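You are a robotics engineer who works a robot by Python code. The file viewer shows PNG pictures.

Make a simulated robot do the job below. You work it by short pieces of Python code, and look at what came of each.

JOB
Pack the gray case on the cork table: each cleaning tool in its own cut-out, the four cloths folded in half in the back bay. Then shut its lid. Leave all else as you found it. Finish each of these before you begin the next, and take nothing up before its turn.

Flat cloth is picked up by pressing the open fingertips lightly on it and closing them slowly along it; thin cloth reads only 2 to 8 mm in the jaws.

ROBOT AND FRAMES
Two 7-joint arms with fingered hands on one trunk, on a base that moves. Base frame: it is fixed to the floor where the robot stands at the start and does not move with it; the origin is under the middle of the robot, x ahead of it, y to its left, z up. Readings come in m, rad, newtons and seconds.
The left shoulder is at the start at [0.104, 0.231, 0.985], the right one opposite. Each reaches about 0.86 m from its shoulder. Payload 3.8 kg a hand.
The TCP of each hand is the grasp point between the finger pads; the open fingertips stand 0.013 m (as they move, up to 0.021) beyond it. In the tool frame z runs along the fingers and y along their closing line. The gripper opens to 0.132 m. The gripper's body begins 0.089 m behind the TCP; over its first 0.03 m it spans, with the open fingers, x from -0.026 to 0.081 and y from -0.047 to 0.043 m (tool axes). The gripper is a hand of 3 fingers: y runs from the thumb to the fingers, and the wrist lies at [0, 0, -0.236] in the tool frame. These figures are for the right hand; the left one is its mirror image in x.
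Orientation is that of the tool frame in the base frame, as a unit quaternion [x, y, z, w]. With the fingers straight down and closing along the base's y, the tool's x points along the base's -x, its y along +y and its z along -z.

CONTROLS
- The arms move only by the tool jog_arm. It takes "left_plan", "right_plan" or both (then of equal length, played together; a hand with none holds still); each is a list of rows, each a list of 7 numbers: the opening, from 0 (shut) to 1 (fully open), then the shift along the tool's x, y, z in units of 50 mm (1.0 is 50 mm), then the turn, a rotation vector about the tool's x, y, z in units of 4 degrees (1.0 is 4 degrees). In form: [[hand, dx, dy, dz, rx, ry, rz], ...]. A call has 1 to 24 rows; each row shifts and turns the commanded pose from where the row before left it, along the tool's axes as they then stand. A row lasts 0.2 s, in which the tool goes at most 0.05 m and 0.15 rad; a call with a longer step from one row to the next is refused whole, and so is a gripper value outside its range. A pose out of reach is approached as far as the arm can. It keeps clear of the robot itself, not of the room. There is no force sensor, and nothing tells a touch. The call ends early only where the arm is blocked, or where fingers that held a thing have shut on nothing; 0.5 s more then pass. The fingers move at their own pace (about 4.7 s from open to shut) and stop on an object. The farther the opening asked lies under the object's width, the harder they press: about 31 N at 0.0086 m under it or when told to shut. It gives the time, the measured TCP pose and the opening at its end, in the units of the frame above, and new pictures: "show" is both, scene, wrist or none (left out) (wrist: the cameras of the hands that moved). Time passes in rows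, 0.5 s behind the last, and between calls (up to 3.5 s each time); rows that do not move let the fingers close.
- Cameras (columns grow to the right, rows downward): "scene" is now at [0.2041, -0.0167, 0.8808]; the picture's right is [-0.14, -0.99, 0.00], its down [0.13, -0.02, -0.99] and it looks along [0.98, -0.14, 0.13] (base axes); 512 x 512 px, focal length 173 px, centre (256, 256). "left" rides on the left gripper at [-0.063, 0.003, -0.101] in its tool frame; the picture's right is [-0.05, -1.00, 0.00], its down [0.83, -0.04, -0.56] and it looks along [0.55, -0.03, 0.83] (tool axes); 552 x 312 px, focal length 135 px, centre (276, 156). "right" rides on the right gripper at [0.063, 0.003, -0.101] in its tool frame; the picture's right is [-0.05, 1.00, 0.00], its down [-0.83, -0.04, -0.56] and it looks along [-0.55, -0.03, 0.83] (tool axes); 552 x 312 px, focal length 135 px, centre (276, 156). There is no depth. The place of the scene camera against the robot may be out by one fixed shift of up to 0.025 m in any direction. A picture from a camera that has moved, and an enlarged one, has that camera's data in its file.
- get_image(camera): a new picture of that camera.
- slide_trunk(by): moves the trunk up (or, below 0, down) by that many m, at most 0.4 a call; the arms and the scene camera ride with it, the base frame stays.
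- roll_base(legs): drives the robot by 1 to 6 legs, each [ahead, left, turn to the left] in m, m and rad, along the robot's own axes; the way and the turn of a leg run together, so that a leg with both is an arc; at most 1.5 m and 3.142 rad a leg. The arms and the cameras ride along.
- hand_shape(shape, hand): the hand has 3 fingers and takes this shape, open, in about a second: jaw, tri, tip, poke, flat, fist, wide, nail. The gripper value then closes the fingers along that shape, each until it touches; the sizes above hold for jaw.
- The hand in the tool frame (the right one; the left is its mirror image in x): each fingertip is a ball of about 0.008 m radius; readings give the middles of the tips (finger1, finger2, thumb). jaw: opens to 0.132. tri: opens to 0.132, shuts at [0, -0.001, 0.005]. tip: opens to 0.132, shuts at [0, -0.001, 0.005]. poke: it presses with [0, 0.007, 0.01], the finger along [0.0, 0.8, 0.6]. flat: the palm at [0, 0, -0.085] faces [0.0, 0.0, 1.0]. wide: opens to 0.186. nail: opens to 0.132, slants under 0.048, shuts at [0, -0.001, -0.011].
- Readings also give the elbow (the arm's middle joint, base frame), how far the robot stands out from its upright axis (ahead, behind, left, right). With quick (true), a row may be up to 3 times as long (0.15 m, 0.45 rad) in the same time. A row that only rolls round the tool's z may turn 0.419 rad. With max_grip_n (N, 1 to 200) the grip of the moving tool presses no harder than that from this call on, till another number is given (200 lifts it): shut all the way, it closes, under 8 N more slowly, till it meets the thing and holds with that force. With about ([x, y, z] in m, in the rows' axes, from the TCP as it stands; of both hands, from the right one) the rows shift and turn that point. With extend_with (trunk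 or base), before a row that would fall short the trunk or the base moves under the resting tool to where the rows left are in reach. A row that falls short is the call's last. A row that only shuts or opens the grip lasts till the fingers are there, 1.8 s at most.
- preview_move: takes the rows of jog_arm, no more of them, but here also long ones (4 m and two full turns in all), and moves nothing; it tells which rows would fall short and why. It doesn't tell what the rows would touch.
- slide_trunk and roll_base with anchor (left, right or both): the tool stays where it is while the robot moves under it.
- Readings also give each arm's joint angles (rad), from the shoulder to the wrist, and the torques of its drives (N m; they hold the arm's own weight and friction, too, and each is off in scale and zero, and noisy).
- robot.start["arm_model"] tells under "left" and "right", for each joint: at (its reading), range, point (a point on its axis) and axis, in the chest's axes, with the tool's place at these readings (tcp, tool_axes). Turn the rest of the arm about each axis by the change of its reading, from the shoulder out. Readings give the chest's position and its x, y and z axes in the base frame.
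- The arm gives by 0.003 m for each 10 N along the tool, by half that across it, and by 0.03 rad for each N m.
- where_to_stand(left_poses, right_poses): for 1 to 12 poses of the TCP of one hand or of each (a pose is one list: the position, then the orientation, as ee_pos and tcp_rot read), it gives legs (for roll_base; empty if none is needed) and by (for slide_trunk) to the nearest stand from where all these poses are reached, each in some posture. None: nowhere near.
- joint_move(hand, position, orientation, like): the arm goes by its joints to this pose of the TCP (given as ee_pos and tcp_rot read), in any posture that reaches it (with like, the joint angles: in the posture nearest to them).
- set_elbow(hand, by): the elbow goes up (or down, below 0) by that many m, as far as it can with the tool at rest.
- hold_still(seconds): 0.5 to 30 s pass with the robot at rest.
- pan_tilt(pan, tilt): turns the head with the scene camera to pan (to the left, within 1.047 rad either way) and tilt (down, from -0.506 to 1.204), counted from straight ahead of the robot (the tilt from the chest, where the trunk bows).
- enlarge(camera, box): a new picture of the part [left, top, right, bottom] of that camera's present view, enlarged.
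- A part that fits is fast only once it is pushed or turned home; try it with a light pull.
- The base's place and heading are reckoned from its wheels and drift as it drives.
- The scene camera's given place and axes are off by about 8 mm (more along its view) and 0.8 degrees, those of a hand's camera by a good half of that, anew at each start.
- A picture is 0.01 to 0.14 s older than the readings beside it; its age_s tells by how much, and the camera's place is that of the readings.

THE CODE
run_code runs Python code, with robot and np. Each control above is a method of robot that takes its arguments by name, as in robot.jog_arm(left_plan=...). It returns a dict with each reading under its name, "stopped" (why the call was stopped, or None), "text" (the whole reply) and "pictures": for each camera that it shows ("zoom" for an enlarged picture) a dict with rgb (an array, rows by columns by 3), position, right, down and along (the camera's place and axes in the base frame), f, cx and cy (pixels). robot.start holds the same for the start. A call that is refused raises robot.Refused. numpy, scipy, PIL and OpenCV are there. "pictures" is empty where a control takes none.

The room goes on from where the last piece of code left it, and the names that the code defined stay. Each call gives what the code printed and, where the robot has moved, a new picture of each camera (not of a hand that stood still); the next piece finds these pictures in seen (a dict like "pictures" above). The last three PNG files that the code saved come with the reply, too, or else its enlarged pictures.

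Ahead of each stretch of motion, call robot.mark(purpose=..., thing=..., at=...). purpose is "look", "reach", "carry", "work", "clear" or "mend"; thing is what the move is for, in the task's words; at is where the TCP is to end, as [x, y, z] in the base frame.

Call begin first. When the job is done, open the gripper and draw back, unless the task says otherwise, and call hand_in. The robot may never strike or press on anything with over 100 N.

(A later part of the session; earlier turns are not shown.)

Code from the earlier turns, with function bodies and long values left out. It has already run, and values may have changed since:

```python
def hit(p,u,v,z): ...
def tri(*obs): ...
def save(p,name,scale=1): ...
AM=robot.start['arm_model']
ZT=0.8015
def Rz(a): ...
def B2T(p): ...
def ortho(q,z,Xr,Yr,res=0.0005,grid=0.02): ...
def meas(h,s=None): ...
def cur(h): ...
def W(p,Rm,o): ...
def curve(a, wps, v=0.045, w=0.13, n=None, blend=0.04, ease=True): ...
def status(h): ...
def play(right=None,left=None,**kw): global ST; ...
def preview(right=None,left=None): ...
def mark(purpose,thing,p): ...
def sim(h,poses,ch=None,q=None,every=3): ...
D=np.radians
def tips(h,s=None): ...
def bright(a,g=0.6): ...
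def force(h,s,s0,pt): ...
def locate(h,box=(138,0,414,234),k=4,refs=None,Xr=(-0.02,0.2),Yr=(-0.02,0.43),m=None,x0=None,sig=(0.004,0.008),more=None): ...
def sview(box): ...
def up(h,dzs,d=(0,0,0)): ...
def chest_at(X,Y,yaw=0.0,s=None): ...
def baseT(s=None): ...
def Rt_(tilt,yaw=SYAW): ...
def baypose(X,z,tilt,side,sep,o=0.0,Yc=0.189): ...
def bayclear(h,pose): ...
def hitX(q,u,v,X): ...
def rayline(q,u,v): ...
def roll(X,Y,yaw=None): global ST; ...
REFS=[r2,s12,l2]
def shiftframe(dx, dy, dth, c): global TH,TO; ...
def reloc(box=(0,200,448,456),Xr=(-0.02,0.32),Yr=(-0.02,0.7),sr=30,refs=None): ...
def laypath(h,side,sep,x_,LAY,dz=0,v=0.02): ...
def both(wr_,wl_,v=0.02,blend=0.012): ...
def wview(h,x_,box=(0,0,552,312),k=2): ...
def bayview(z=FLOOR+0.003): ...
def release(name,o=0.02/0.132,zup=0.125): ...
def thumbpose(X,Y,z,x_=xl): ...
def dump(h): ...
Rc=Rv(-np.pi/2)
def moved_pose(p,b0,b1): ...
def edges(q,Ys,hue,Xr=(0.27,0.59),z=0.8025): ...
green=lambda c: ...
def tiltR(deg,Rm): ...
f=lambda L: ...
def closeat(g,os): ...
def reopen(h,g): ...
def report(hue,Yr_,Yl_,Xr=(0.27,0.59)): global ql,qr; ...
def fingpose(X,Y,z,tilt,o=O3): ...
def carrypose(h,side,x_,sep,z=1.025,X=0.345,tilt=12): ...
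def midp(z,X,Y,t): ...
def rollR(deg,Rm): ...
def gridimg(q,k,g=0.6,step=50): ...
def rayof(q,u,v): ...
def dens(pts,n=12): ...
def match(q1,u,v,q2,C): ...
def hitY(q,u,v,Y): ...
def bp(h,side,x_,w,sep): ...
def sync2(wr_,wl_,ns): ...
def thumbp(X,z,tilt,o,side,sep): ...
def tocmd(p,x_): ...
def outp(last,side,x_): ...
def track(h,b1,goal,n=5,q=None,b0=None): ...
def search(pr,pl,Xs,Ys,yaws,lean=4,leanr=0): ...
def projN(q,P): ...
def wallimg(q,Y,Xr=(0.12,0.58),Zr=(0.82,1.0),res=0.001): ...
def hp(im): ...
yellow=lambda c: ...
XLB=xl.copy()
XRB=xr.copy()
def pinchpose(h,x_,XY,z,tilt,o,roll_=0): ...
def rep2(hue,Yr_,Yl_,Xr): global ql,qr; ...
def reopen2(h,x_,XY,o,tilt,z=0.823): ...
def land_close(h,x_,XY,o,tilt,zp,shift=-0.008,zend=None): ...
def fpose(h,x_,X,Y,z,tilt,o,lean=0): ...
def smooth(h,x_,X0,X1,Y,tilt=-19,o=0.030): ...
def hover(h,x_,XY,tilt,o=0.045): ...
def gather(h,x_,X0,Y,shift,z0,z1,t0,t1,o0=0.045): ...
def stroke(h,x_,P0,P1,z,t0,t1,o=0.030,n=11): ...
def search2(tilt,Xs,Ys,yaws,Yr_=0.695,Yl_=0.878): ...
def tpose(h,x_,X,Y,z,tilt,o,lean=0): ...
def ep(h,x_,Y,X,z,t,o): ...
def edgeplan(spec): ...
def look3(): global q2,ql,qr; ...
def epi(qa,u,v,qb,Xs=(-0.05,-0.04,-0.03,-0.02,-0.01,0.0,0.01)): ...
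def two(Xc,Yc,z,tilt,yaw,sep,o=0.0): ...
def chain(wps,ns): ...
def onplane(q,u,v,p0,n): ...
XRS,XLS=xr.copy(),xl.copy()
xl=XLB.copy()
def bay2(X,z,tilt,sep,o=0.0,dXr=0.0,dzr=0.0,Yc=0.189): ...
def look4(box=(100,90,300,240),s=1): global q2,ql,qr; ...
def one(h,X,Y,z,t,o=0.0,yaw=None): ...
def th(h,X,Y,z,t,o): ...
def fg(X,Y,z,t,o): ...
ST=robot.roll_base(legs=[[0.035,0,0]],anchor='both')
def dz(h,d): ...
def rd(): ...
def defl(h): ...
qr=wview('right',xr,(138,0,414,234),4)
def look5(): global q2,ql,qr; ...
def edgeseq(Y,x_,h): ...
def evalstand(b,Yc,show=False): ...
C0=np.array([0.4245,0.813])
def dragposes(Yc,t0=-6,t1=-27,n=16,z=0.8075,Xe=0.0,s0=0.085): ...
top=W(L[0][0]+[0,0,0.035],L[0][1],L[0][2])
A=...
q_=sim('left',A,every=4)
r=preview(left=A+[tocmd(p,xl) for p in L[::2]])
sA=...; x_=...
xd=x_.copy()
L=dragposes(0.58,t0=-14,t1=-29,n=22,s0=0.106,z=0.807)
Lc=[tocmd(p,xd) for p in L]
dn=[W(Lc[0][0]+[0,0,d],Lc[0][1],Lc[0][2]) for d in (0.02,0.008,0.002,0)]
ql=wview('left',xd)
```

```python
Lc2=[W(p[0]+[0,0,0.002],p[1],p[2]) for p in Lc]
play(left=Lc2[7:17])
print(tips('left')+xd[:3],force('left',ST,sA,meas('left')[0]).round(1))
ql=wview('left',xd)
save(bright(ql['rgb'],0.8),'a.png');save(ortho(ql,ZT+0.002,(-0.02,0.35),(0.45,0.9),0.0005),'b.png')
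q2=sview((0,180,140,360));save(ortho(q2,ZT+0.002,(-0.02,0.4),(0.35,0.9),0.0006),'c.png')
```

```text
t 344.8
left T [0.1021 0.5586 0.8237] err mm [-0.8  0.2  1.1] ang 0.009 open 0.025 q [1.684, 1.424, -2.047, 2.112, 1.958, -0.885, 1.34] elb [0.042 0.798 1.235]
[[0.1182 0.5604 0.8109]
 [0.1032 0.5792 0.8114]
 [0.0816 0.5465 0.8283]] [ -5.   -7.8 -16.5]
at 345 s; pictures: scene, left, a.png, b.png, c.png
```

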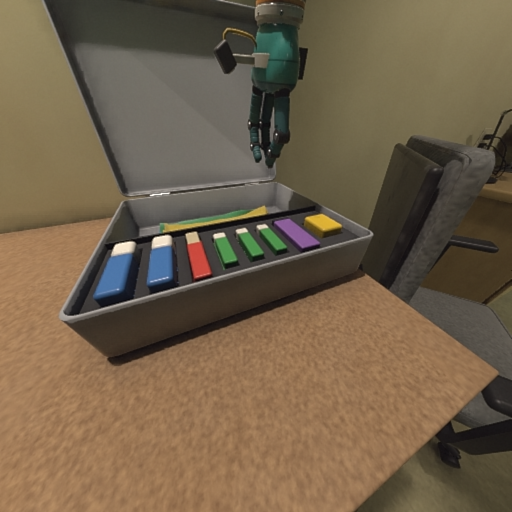

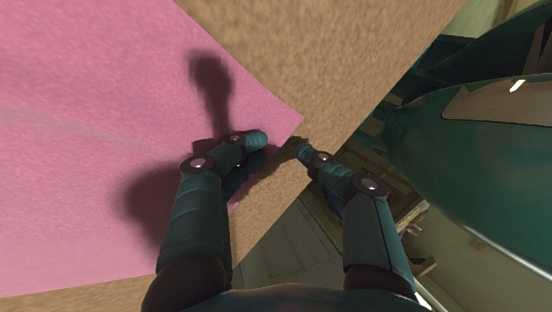

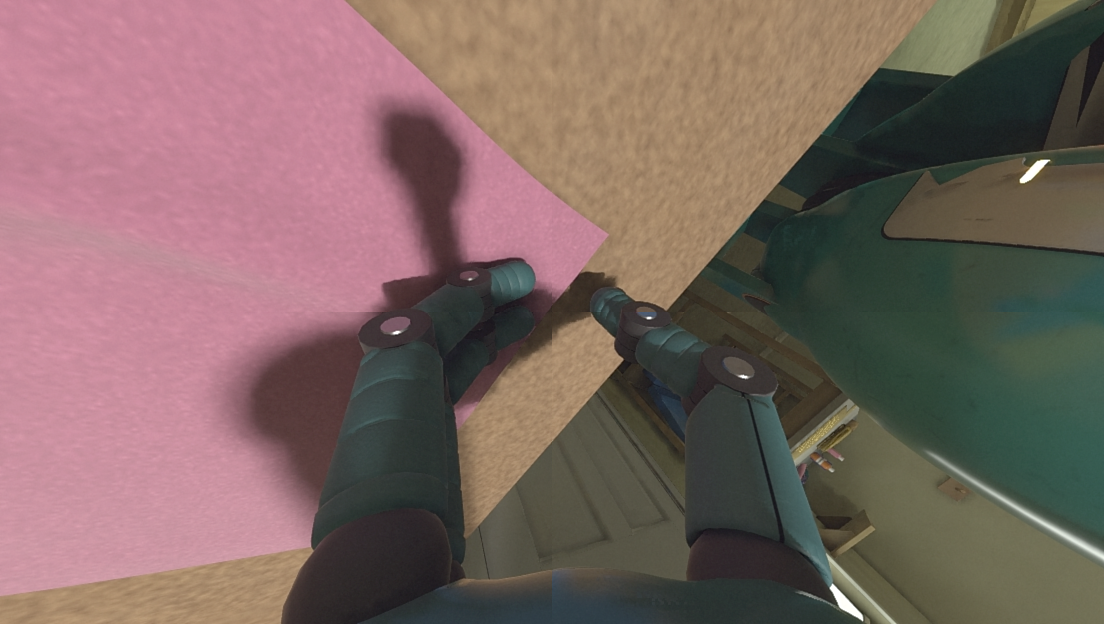

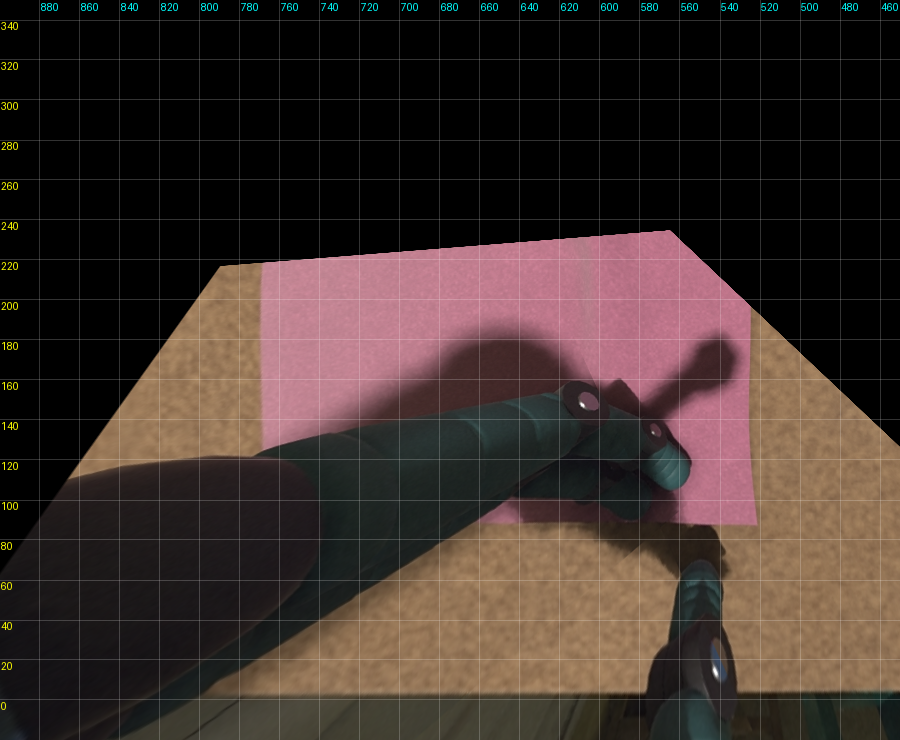

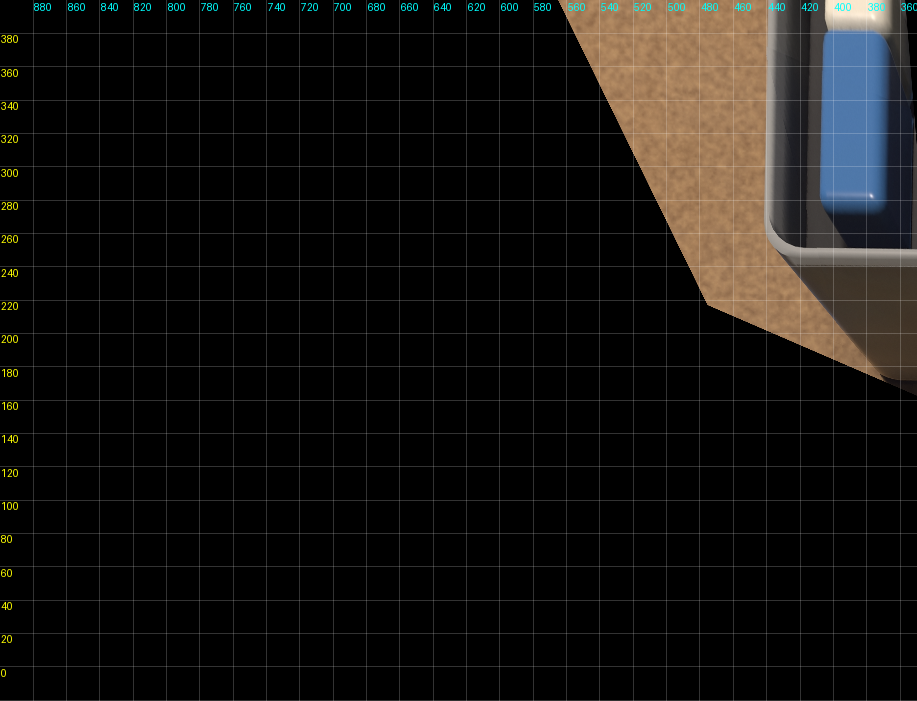

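```python
P0=np.array([0.1107,0.5698]);dd=np.array([-0.095,-0.066]);t0=-14-15*(0.6*(16/22)+0.4*(16/22)**2*(3-2*16/22));M=[]
def dp(P,z,t,o=0.025):
    Rm=Rz(D(37.9))@tiltR(t,Rc);return tocmd(W(np.array([P[0],P[1],z])-Rm@np.array([0,0.008+o/2,0.005]),Rm,o/0.132),xd)
for s in (0.0,0.08,0.22,0.38,0.54,0.70,0.84,0.95,1.0): M.append(dp(P0+dd*s,0.808,t0+(-31-t0)*s))
E=P0+dd
M+=[dp(E,0.816,-31),dp(E+[0.004,0.003],0.838,-28,0.04),dp(E+[0.025,0.025],0.865,-21,0.05),dp(E+[0.055,0.055],0.885,-14,0.062),dp(E+[0.075,0.07],0.895,-9,0.062)]
sim('left',M,every=2);r=preview(left=M)
if 'every row is in reach' in r['text']:
    play(left=M[:9]);print(tips('left')+xd[:3])
    ql=wview('left',xd)
    save(bright(ql['rgb'],0.8),'a.png');save(ortho(ql,ZT+0.002,(-0.06,0.25),(0.4,0.8),0.0005),'b.png')
```

```text
0 [0.101 0.558 0.822] e 0.0000 [ 1.64  1.43 -1.99  2.11  1.95 -0.9   1.35] elb [0.04 0.8  1.23] wr [0.18 0.62 1.04]
2 [0.081 0.544 0.822] e 0.0000 [ 1.56  1.44 -1.92  2.17  1.9  -0.91  1.42] elb [0.04 0.81 1.22] wr [0.16 0.61 1.03]
4 [0.051 0.523 0.822] e 0.0000 [ 1.5   1.44 -1.87  2.27  1.83 -0.89  1.53] elb [0.03 0.81 1.21] wr [0.14 0.59 1.03]
6 [0.023 0.503 0.823] e 0.0000 [ 1.44  1.42 -1.83  2.35  1.76 -0.87  1.63] elb [0.04 0.81 1.2 ] wr [0.11 0.58 1.03]
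8 [0.007 0.493 0.823] e 0.0000 [ 1.38  1.41 -1.78  2.39  1.72 -0.87  1.7 ] elb [0.03 0.81 1.19] wr [0.1  0.57 1.03]
10 [0.006 0.491 0.856] e 0.0000 [ 1.42  1.47 -1.7   2.49  1.7  -0.94  1.8 ] elb [0.02 0.81 1.21] wr [0.09 0.56 1.07]
11 [0.021 0.509 0.882] e 0.0190 [ 1.5   1.55 -1.66  2.51  1.67 -1.03  1.87] elb [0.01 0.82 1.23] wr [0.1  0.57 1.1 ]
12 [0.045 0.535 0.9  ] e 0.0244 [ 1.55  1.62 -1.62  2.51  1.65 -1.11  1.86] elb [-0.01  0.83  1.24] wr [0.1  0.58 1.13]
13 [0.065 0.549 0.906] e 0.0219 [ 1.57  1.64 -1.6   2.51  1.61 -1.16  1.88] elb [-0.02  0.83  1.25] wr [0.11 0.58 1.14]
left hand would fall short: row 12 (row 12: joint 3, 4 at its end (1 is at the shoulder); short by 0.01 m and 0.035 rad; another posture of the arm reaches the last pose; with extend_with the robot looks for a place from which the rows are in reach)
left fingertips at the last pose, as now bent (base frame): [[0.631, 0.091, 0.898], [0.614, 0.108, 0.898], [0.593, 0.07, 0.906]]
at 345 s; pictures: scene
```

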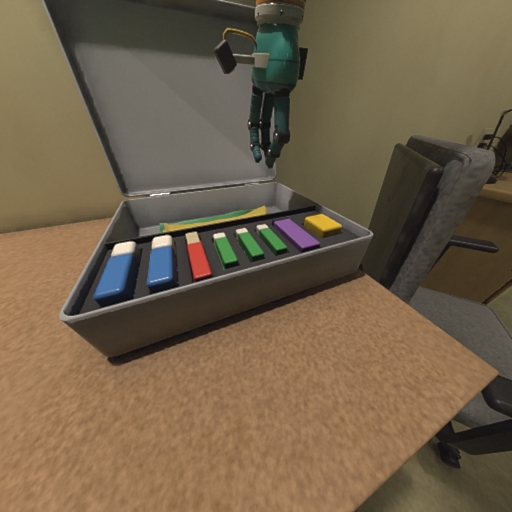

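```python
M2=M[:9]+[dp(E,0.815,-31),dp(E+[0.005,0.004],0.828,-31,0.035),dp(E+[0.02,0.015],0.84,-29,0.045),dp(E+[0.04,0.03],0.846,-26,0.05)]
r=preview(left=M2)
if 'every row is in reach' in r['text']:
    play(left=M2[:9]);print(tips('left')+xd[:3])
    ql=wview('left',xd)
    save(bright(ql['rgb'],0.8),'a.png');save(ortho(ql,ZT+0.002,(-0.06,0.25),(0.4,0.8),0.0005),'b.png')
```

```text
every row is in reach
left fingertips at the last pose, as now bent (base frame): [[0.606, 0.051, 0.852], [0.589, 0.068, 0.852], [0.572, 0.033, 0.871]]
t 347.1
left T [0.0073 0.4929 0.8242] err mm [-0.2 -0.1  1.1] ang 0.005 open 0.025 q [1.655, 1.36, -2.103, 2.389, 1.763, -0.717, 1.669] elb [0.058 0.789 1.223]
[[ 0.0224  0.4939  0.8099]
 [ 0.0074  0.5127  0.8104]
 [-0.0126  0.4811  0.831 ]]
at 347 s; pictures: scene, left, a.png, b.png
```

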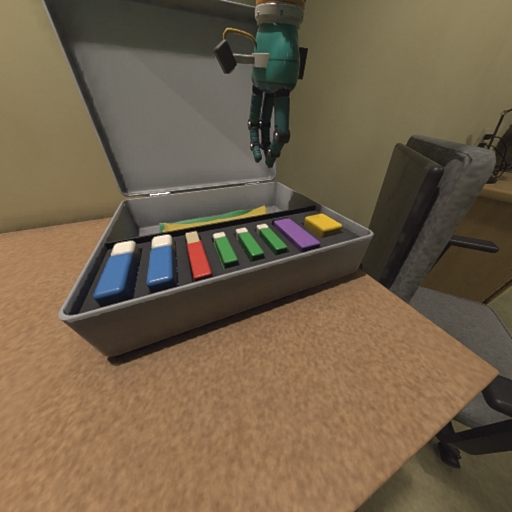

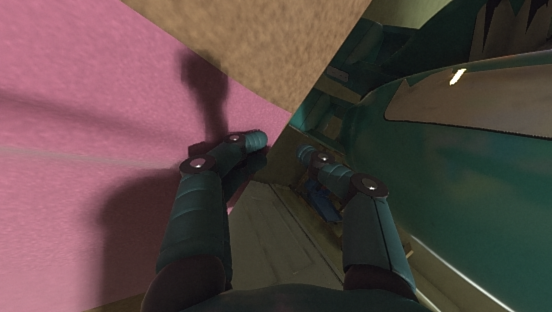

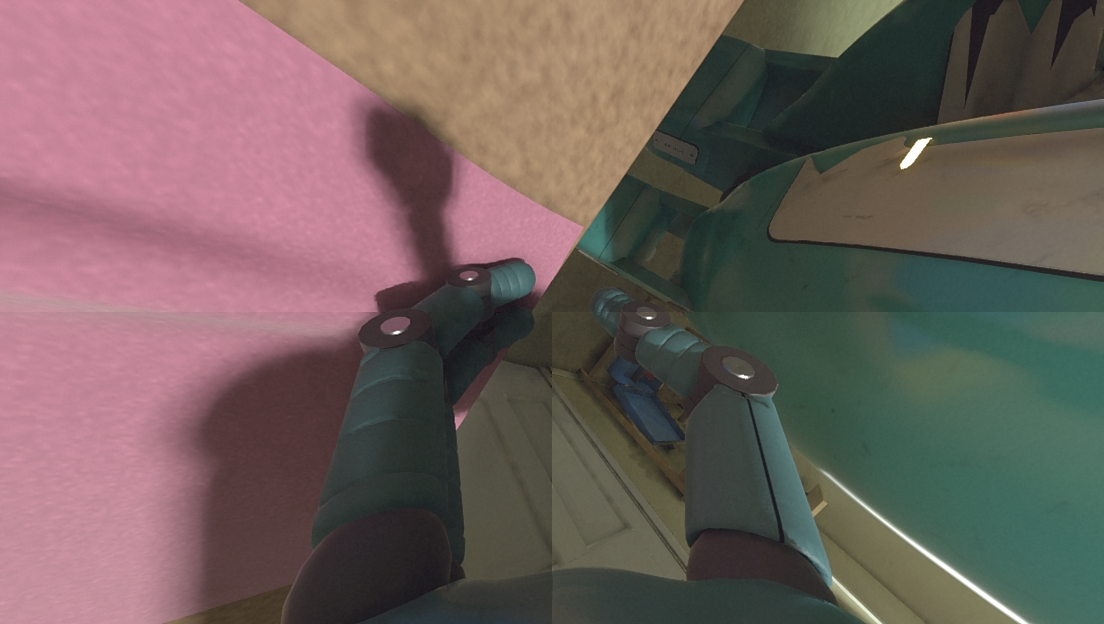

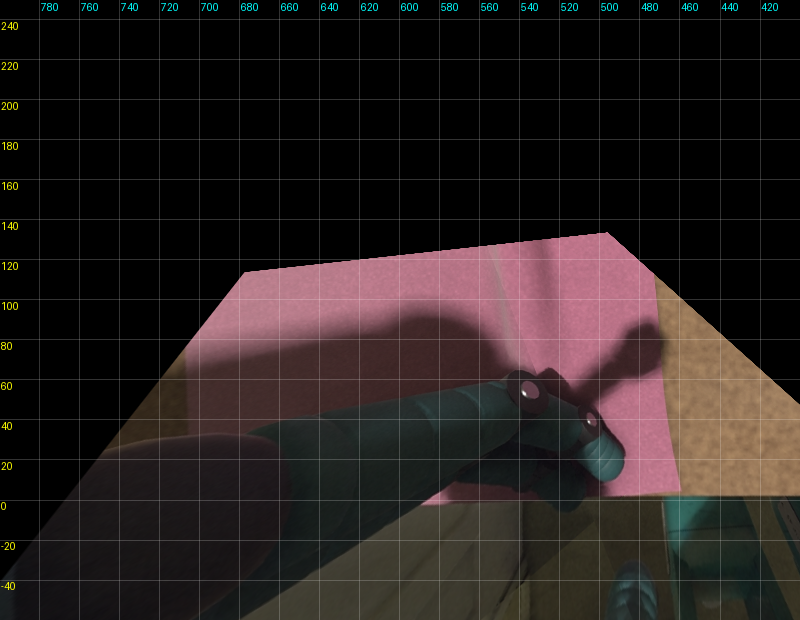

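```python
mark('clear','pink cloth',[0.045,0.52,0.86])
play(left=M2[9:])
mark('reach','pink cloth',[-0.03,0.585,0.8])
SP=(-0.56,0.33,0.2)
roll(*SP)
q=reloc(box=(64,140,448,330),Xr=(-0.02,0.45),Yr=(0.0,0.45))
status('right');status('left')
q2=sview((40,150,220,290));save(bright(q2['rgb'],0.8),'c.png',1.3);save(ortho(q2,ZT+0.002,(-0.06,0.32),(0.38,0.8),0.0005),'b.png')
```

```text
t 348.3
left T [0.0361 0.5152 0.8665] err mm [-1.5 -0.2  1.3] ang 0.004 open 0.0486 q [1.775, 1.494, -2.053, 2.417, 1.831, -0.866, 1.637] elb [0.026 0.804 1.253]
t 351.1 None base [-0.5651  0.3288  0.1809] [0.6, 0.28, 0.58, 0.5]
reloc n 382 inl 379 med 0.33 [ 0.2  3.5  0.2  0.4 -1.   9.7]
reloc n 392 inl 388 med 0.29 [-0.2 -0.1  0.1  0.4 -1.4  0.3]
base [-0.5652  0.3301  0.1909]
right T [0.011  0.2347 0.9504] err mm [-0.9 -0.9  1.2] ang 0.002 open 0.0125 q [1.689, 1.068, -1.429, 1.635, 1.566, -1.33, 0.955] elb [-0.184 -0.024  1.222]
left T [-0.3972  0.5855  0.8665] err mm [-1.4 -0.4  1.3] ang 0.004 open 0.049 q [1.775, 1.492, -2.053, 2.417, 1.831, -0.866, 1.637] elb [-0.463  0.867  1.253]
at 351 s; pictures: scene, right, left, c.png, b.png
```

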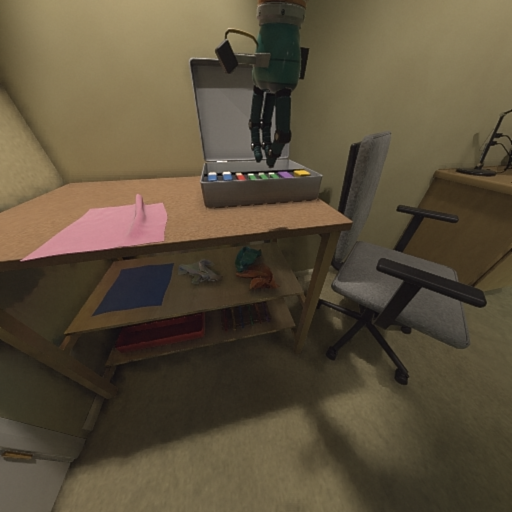

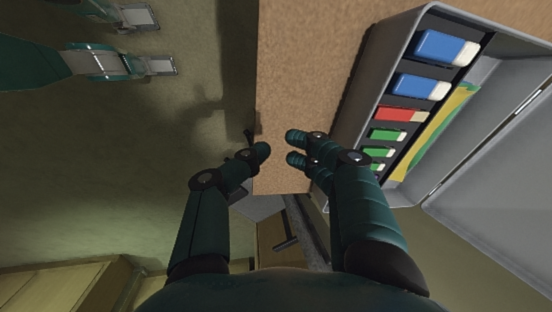

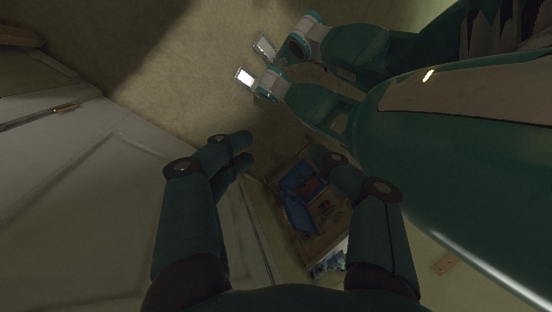

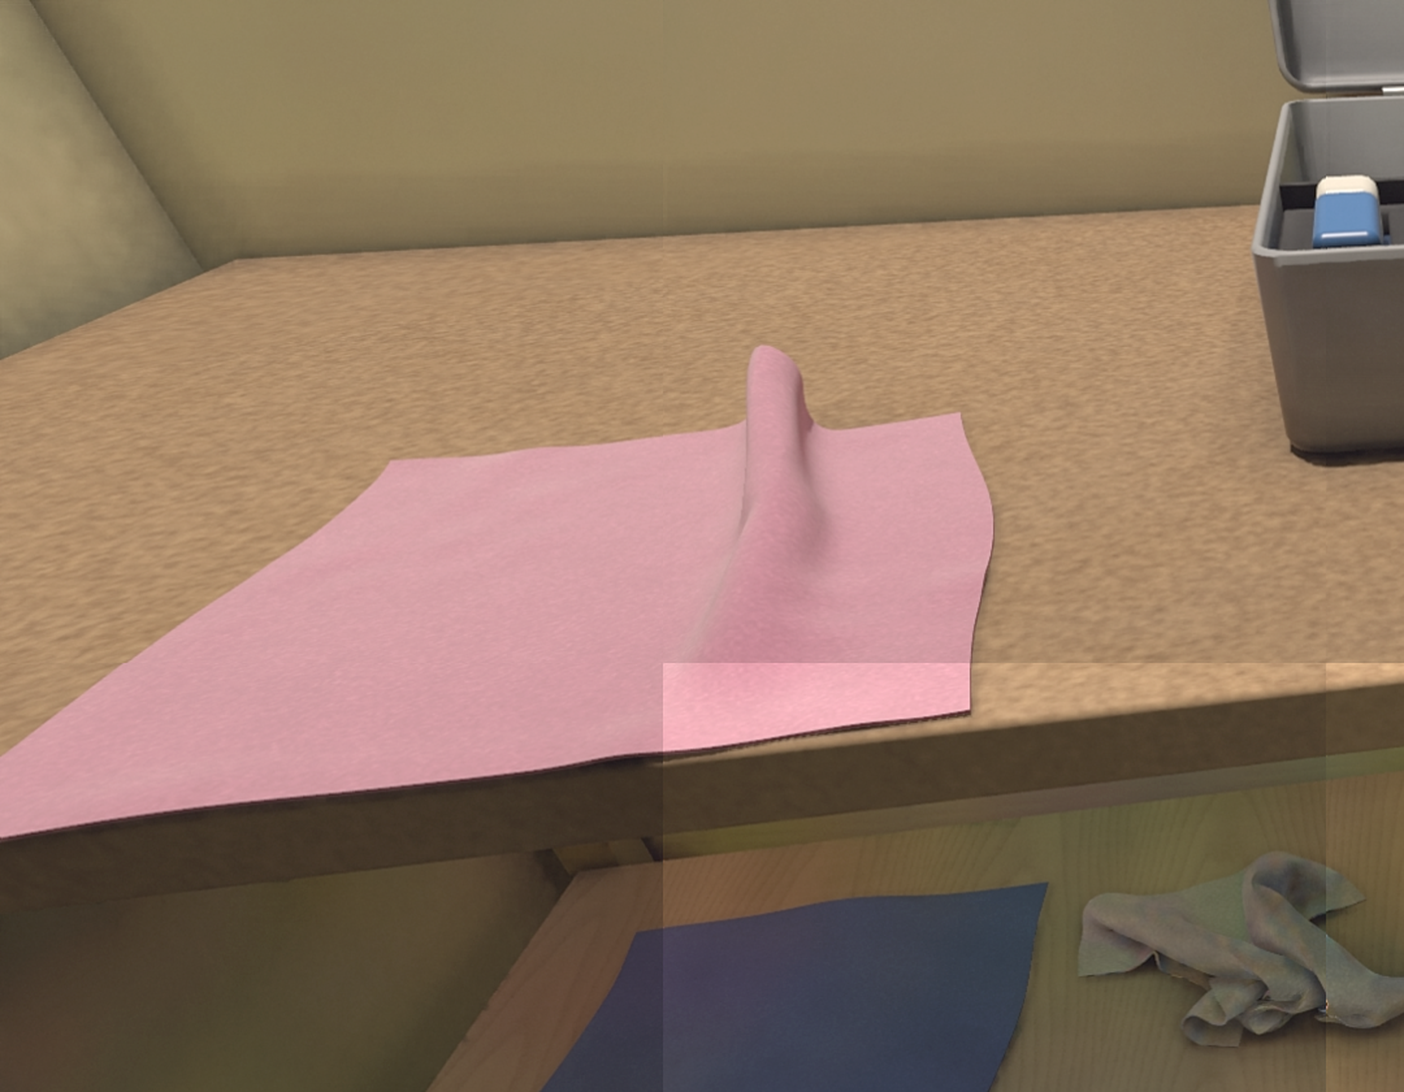

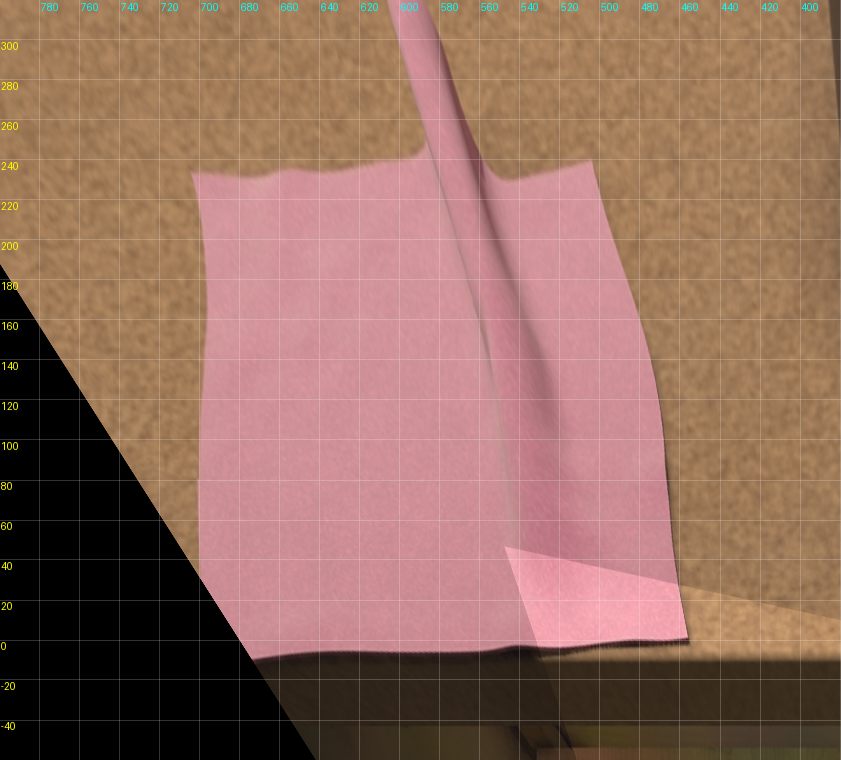

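```python
xr=XRS.copy();xl=XLS.copy();xr[:3]=(XRS[:3]+XRB[:3])/2;xl[:3]=(XLS[:3]+XLB[:3])/2
YR,YL=0.487,0.675
ar=tpose('right',xr,-0.06,YR,0.758,52,0.066); al=tpose('left',xl,-0.06,YL,0.758,52,0.066)
pl=curve(cur('left'),[W([-0.22,0.63,0.84],Rz(0.35)@tiltR(12,Rc),0.5),al],v=0.045,w=0.14,blend=0.08)
pr=curve(cur('right'),[W([-0.055,0.39,0.875],Rz(0.05)@tiltR(35,Rc),0.5),W(ar[0]+[-0.012,-0.01,0.02],ar[1],0.5),ar],n=len(pl),blend=0.05);print(len(pl))
sim('right',pr);sim('left',pl,every=2);r=preview(right=pr,left=pl)
print([ (p[0]+p[1]@np.array([0,-0.042,0.004])).round(3) for p in pr[6:]])
```

```text
13
0 [0.007 0.247 0.944] e 0.0000 [ 1.69  1.05 -1.44  1.67  1.52 -1.3   1.03] elb [-0.18 -0.02  1.22] wr [-0.04  0.24  1.18]
3 [-0.022  0.314  0.912] e 0.0000 [ 1.68  0.91 -1.51  1.85  1.19 -1.27  1.48] elb [-0.17  0.02  1.2 ] wr [-0.11  0.3   1.13]
6 [-0.05   0.381  0.879] e 0.0000 [ 1.66  0.67 -1.58  1.88  0.87 -1.38  1.86] elb [-0.16  0.09  1.17] wr [-0.18  0.37  1.08]
9 [-0.053  0.447  0.835] e 0.0000 [ 1.6   0.37 -1.67  1.66  0.62 -1.48  2.04] elb [-0.17  0.17  1.12] wr [-0.22  0.44  1.  ]
12 [-0.04   0.491  0.79 ] e 0.0000 [ 1.52  0.16 -1.71  1.35  0.47 -1.44  2.05] elb [-0.2   0.23  1.07] wr [-0.22  0.49  0.94]
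0 [-0.381  0.59   0.863] e 0.0000 [ 1.73  1.47 -1.98  2.39  1.78 -0.91  1.65] elb [-0.46  0.87  1.25] wr [-0.32  0.66  1.08]
2 [-0.324  0.604  0.855] e 0.0000 [ 1.7   1.38 -1.87  2.34  1.57 -0.99  1.68] elb [-0.43  0.86  1.24] wr [-0.3   0.64  1.09]
4 [-0.267  0.618  0.847] e 0.0000 [ 1.68  1.3  -1.83  2.29  1.34 -1.04  1.67] elb [-0.41  0.85  1.23] wr [-0.28  0.62  1.08]
6 [-0.208  0.633  0.837] e 0.0000 [ 1.63  1.25 -1.8   2.22  1.07 -1.05  1.64] elb [-0.39  0.84  1.22] wr [-0.27  0.62  1.07]
8 [-0.145  0.648  0.822] e 0.0000 [ 1.52  1.22 -1.77  2.13  0.72 -0.96  1.64] elb [-0.4   0.84  1.19] wr [-0.26  0.63  1.03]
10 [-0.082  0.663  0.807] e 0.0000 [ 1.36  1.18 -1.7   1.97  0.34 -0.83  1.68] elb [-0.4   0.84  1.15] wr [-0.24  0.65  0.98]
12 [-0.034  0.675  0.795] e 0.0000 [ 1.22  1.12 -1.61  1.79  0.02 -0.7   1.74] elb [-0.4   0.84  1.11] wr [-0.22  0.67  0.94]
every row is in reach
left fingertips at the last pose, as now bent (base frame): [[0.525, 0.182, 0.821], [0.522, 0.206, 0.821], [0.482, 0.189, 0.768]]
right fingertips at the last pose, as now bent (base frame): [[0.526, 0.021, 0.798], [0.529, -0.003, 0.798], [0.508, 0.007, 0.776]]
[array([-0.083,  0.379,  0.852]), array([-0.085,  0.402,  0.837]), array([-0.083,  0.424,  0.819]), array([-0.08 ,  0.446,  0.802]), array([-0.077,  0.468,  0.785]), array([-0.07 ,  0.486,  0.765]), array([-0.064,  0.492,  0.755])]
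at 351 s; pictures: scene
```

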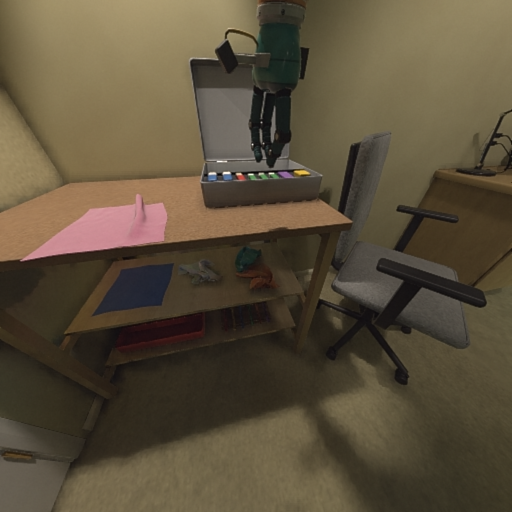

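```python
mark('reach','pink cloth',[-0.037,0.58,0.79])
play(right=pr,left=pl);sA=ST
print(tips('right')+xr[:3],tips('left')+xl[:3])
def look3(box=(0,170,200,300),s=1.5):
    global ql,qr,q2
    ql=wview('left',xl,(138,40,414,250),4); qr=wview('right',xr,(138,40,414,250),4)
    save(bright(np.hstack([ql['rgb'],qr['rgb']]),0.7),'a.png',0.85)
    q2=sview(box);save(bright(q2['rgb'],0.8),'c.png',s)
look3()
xa,_=locate('right',box=(276,100,414,280),k=6,refs=REFS,Xr=(0.0,0.16),Yr=(0.25,0.45),x0=xr)
xb,_=locate('left',box=(138,100,276,280),k=6,refs=REFS,Xr=(0.0,0.3),Yr=(0.71,0.95),x0=xl)
```

```text
t 354.3
right T [-0.0418  0.4907  0.791 ] err mm [-1.4 -0.7  1. ] ang 0.005 open 0.0653 q [1.545, 0.161, -1.74, 1.361, 0.504, -1.436, 2.072] elb [-0.195  0.228  1.081]
left T [-0.0352  0.6742  0.7978] err mm [-1.  -0.6  2.5] ang 0.006 open 0.0653 q [1.41, 1.101, -1.864, 1.801, -0.059, -0.705, 1.979] elb [-0.377  0.829  1.144]
[[-0.0082  0.4985  0.8227]
 [-0.0085  0.4742  0.8232]
 [-0.061   0.4865  0.7597]] [[-0.0102  0.6622  0.8249]
 [-0.0098  0.6872  0.8259]
 [-0.0605  0.6748  0.7607]]
locate right n 397 inl 370 med px 0.68 true-told mm [ 5.5 -4.3  3.8] mrad [ -4.3 -15.1   6.3]
few matches 3
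at 354 s; pictures: scene, right, left, a.png, c.png
```

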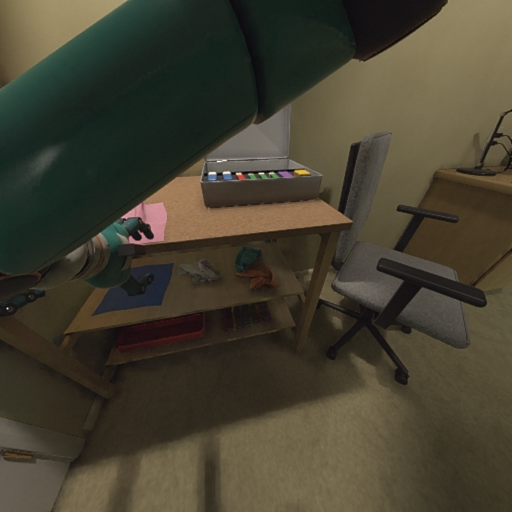

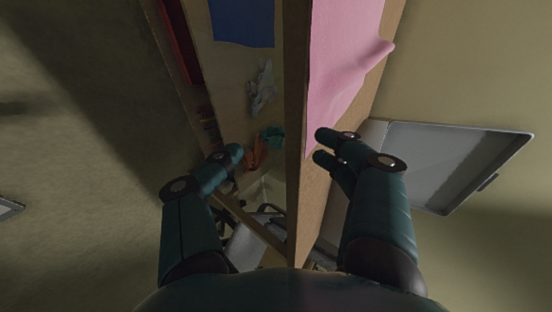

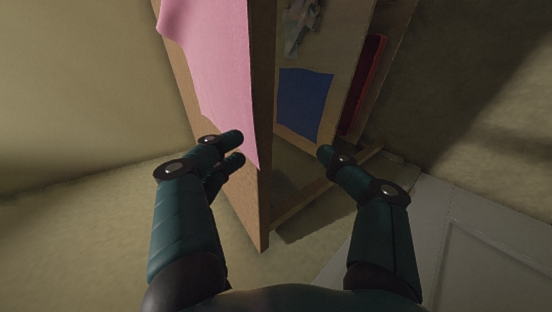

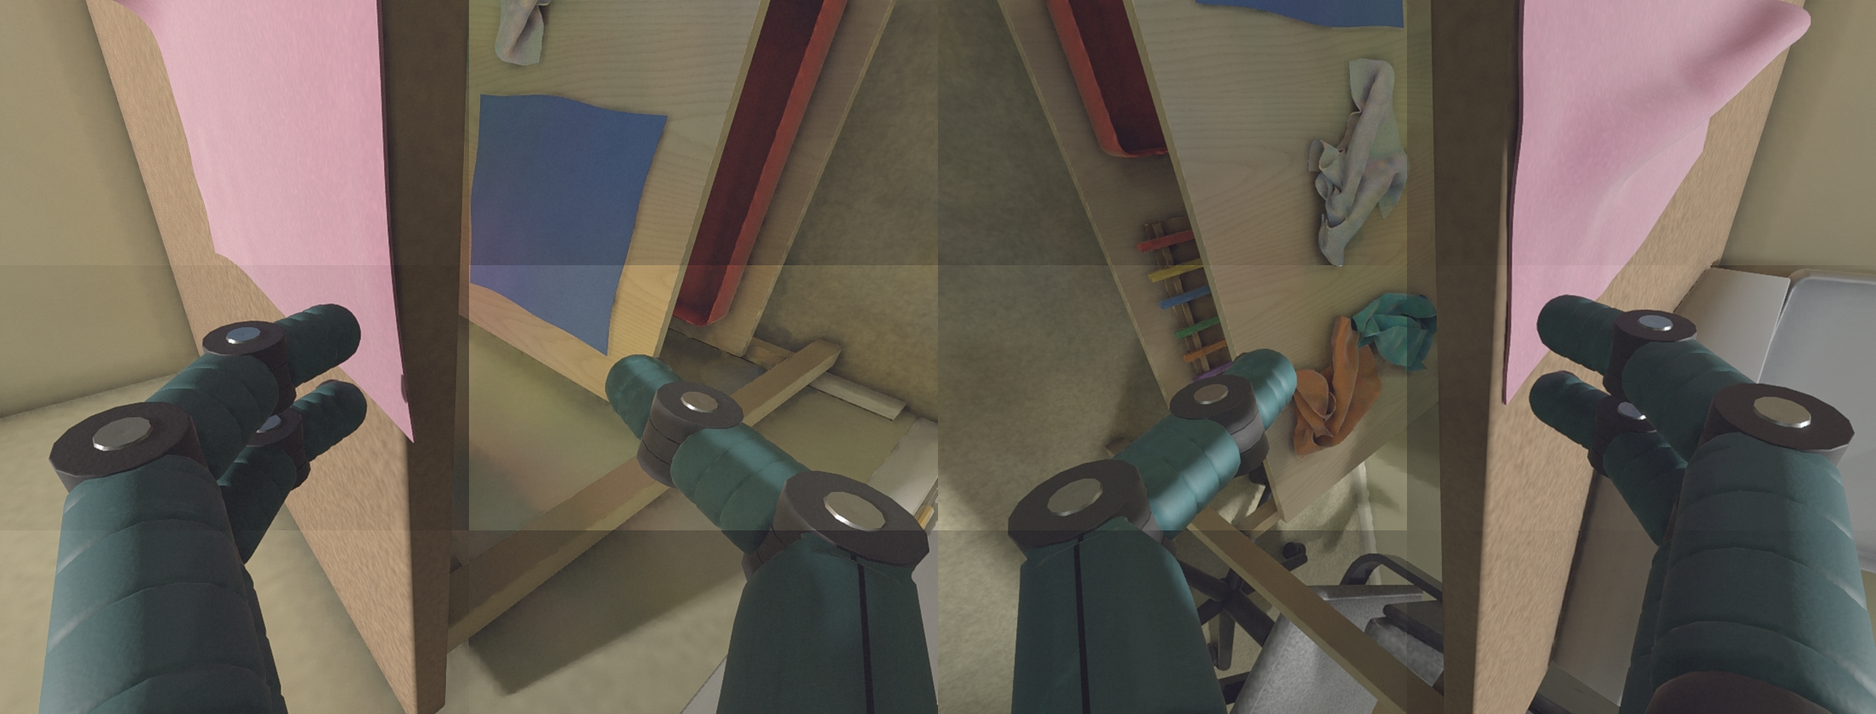

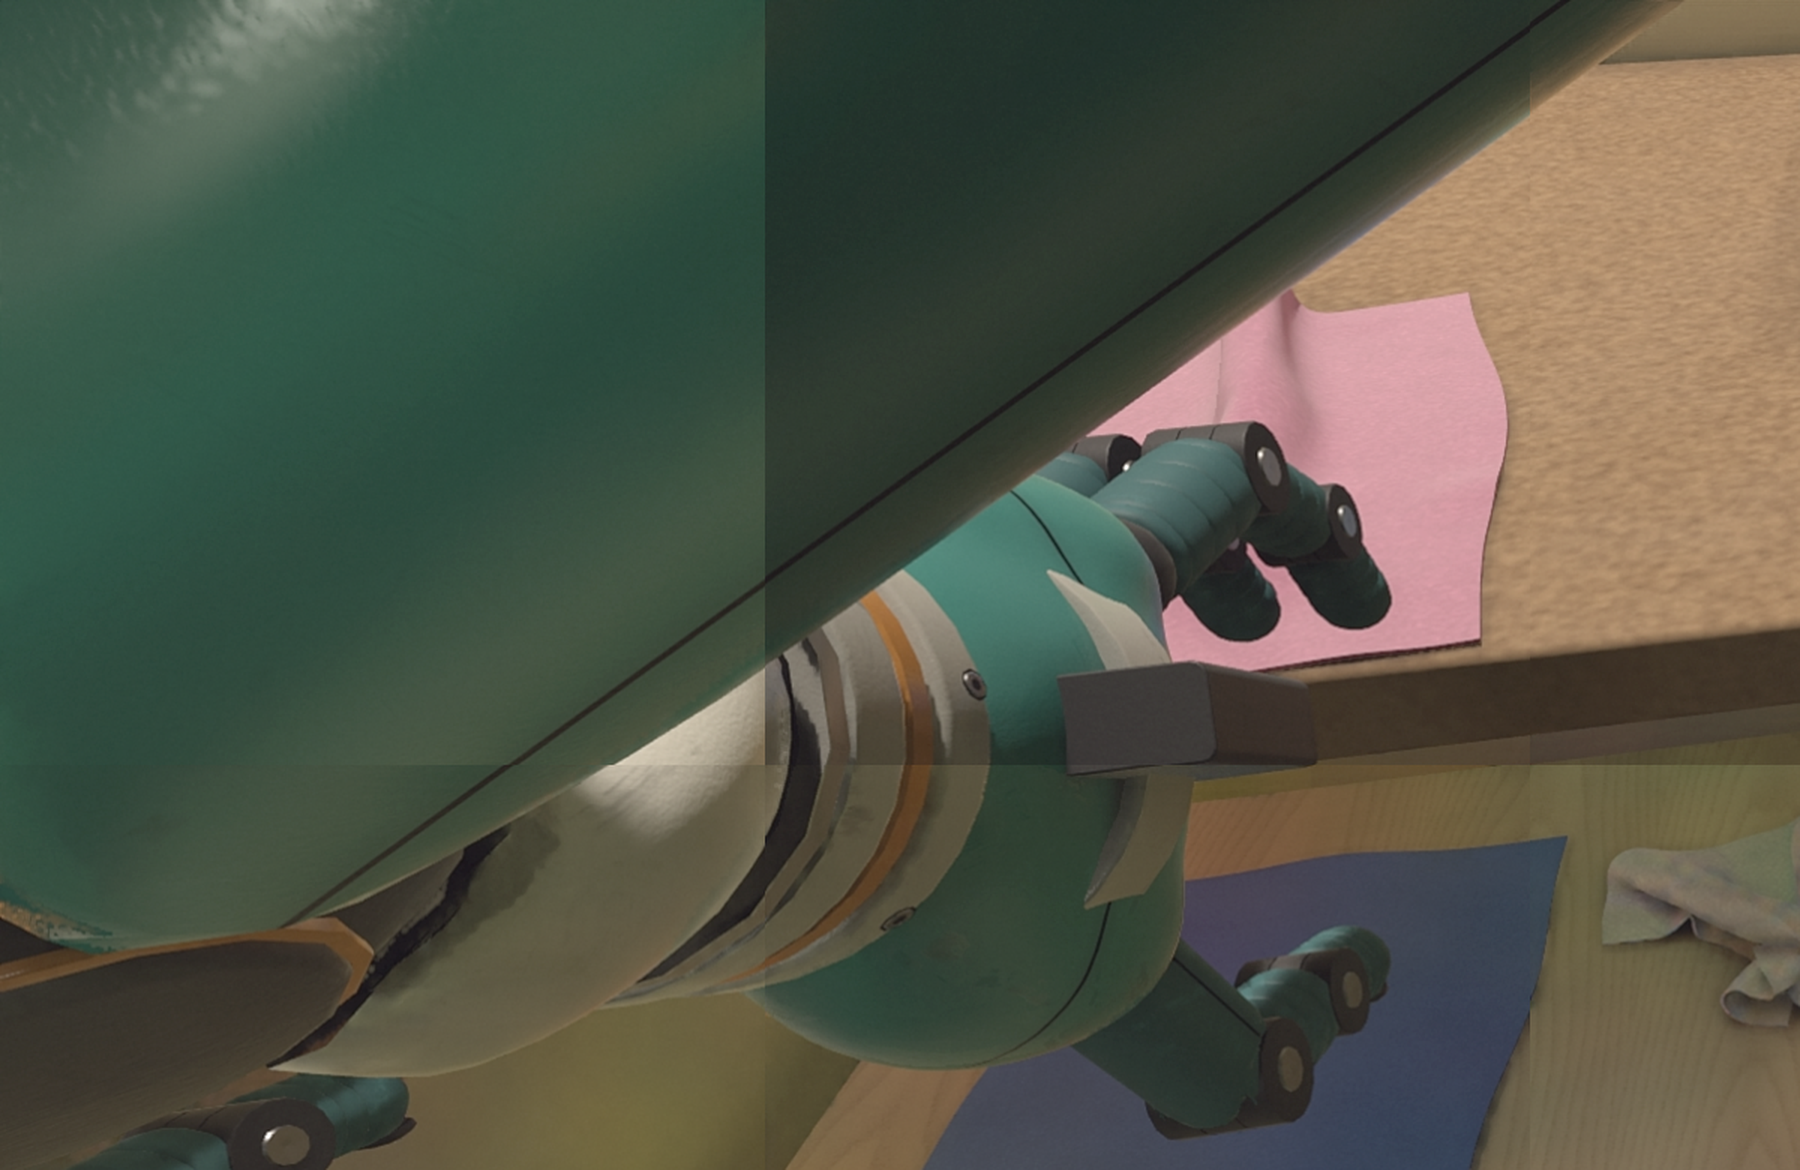

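```python
k=0.85
for X in (0.0,-0.004):
    print(X,'L top',hitX(ql,408/k,500/k,X).round(4),'bot',hitX(ql,455/k,500/k,X).round(4),hitX(ql,479/k,30/k,X).round(4),'R top',hitX(qr,(1495-938)/k,450/k,X).round(4),'bot',hitX(qr,(1440-938)/k,450/k,X).round(4))
for z in (0.80,0.8035): print(z,'lc',hit(ql,413/k,443/k,z).round(4),'rc',hit(qr,(1504-938)/k,404/k,z).round(4),'Lside',hit(ql,330/k,375/k,z).round(3),'Rside',hit(qr,(1590-938)/k,298/k,z).round(3))
print(tri((q2,1480/1.5,639/1.5),(qr,(1504-938)/k,404/k)))
```

```text
0.0 L top [-0.      0.7475  0.7987] bot [0.     0.7619 0.7749] [0.     0.597  0.7742] R top [0.     0.4355 0.8   ] bot [0.     0.423  0.7744]
-0.004 L top [-0.004   0.7426  0.801 ] bot [-0.004   0.7565  0.778 ] [-0.004   0.5975  0.7773] R top [-0.004   0.4393  0.802 ] bot [-0.004   0.4273  0.7773]
0.8 lc [-0.007   0.7124  0.8   ] rc [0.0047 0.4539 0.8   ] Lside [0.066 0.722 0.8  ] Rside [0.083 0.467 0.8  ]
0.8035 lc [-0.0129  0.7067  0.8035] rc [-0.0023  0.4594  0.8035] Lside [0.056 0.716 0.804] Rside [0.071 0.472 0.804]
(array([0.0021, 0.4561, 0.8018]), [0.00047741281118702416, 0.0004774128111872063])
at 354 s; pictures: none, as the robot has not moved
```

```python
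YR,YL=0.486,0.683
def ff(h,X,z,t,o): return fpose(h,xr if h=='right' else xl,X,YR if h=='right' else YL,z,t,o)
def ot(t,dz_=0.0455): return dz_/np.sin(D(t))-0.017
ZR,ZL=0.8068,0.8048
Lr=[ff('right',*a) for a in ((0.008,0.821,51,0.066),(0.03,0.821,49,0.066),(0.048,0.819,46,0.064),(0.054,0.815,43,0.059),(0.055,0.811,42,0.054),(0.055,ZR+0.001,41,ot(41)),(0.055,ZR,41,ot(41)))]
Ll=[ff('left',*a) for a in ((0.005,0.819,52,0.066),(0.025,0.819,51,0.064),(0.041,0.817,49,0.059),(0.046,0.813,47,0.054),(0.047,0.809,46,0.049),(0.047,ZL+0.001,46,ot(46)),(0.047,ZL,46,ot(46)))]
r=preview(right=Lr,left=Ll)
if 'every row is in reach' in r['text']:
    mark('reach','pink cloth',[0.025,0.585,0.79])
    play(right=Lr,left=Ll);rd();print(tips('right')+xr[:3],tips('left')+xl[:3]);look3((0,180,180,280),1.5)
```

```text
every row is in reach
left fingertips at the last pose, as now bent (base frame): [[0.589, 0.198, 0.816], [0.587, 0.222, 0.817], [0.532, 0.203, 0.757]]
right fingertips at the last pose, as now bent (base frame): [[0.61, 0.03, 0.807], [0.613, 0.006, 0.807], [0.548, 0.01, 0.755]]
t 356.1
right T [0.021  0.4892 0.786 ] err mm [-1.7 -1.2  1.5] ang 0.002 open 0.0538 q [1.545, 0.188, -1.625, 1.096, 0.719, -1.192, 1.761] elb [-0.191  0.222  1.087]
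left T [0.0238 0.6833 0.7917] err mm [-1.1  0.4  4.1] ang 0.005 open 0.0454 q [1.557, 0.955, -1.983, 1.518, 0.244, -0.49, 1.862] elb [-0.333  0.792  1.16 ]
right [0.8085 0.8083 0.7632] tool [[0.0356, 0.0052], [0.035, 0.0049], [-0.036, 0.0043]] F [ 4.   1.8 -0.9]
left [0.8099 0.8094 0.7621] tool [[0.0325, 0.0055], [0.0318, 0.0056], [-0.033, 0.0055]] F [ 5.3 -0.1 -3.5]
[[ 0.0548  0.4964  0.8085]
 [ 0.0541  0.4727  0.8083]
 [-0.0006  0.4849  0.7632]] [[0.047  0.6715 0.8099]
 [0.0465 0.6955 0.8094]
 [0.0022 0.6832 0.7621]]
at 356 s; pictures: scene, right, left, a.png, c.png
```

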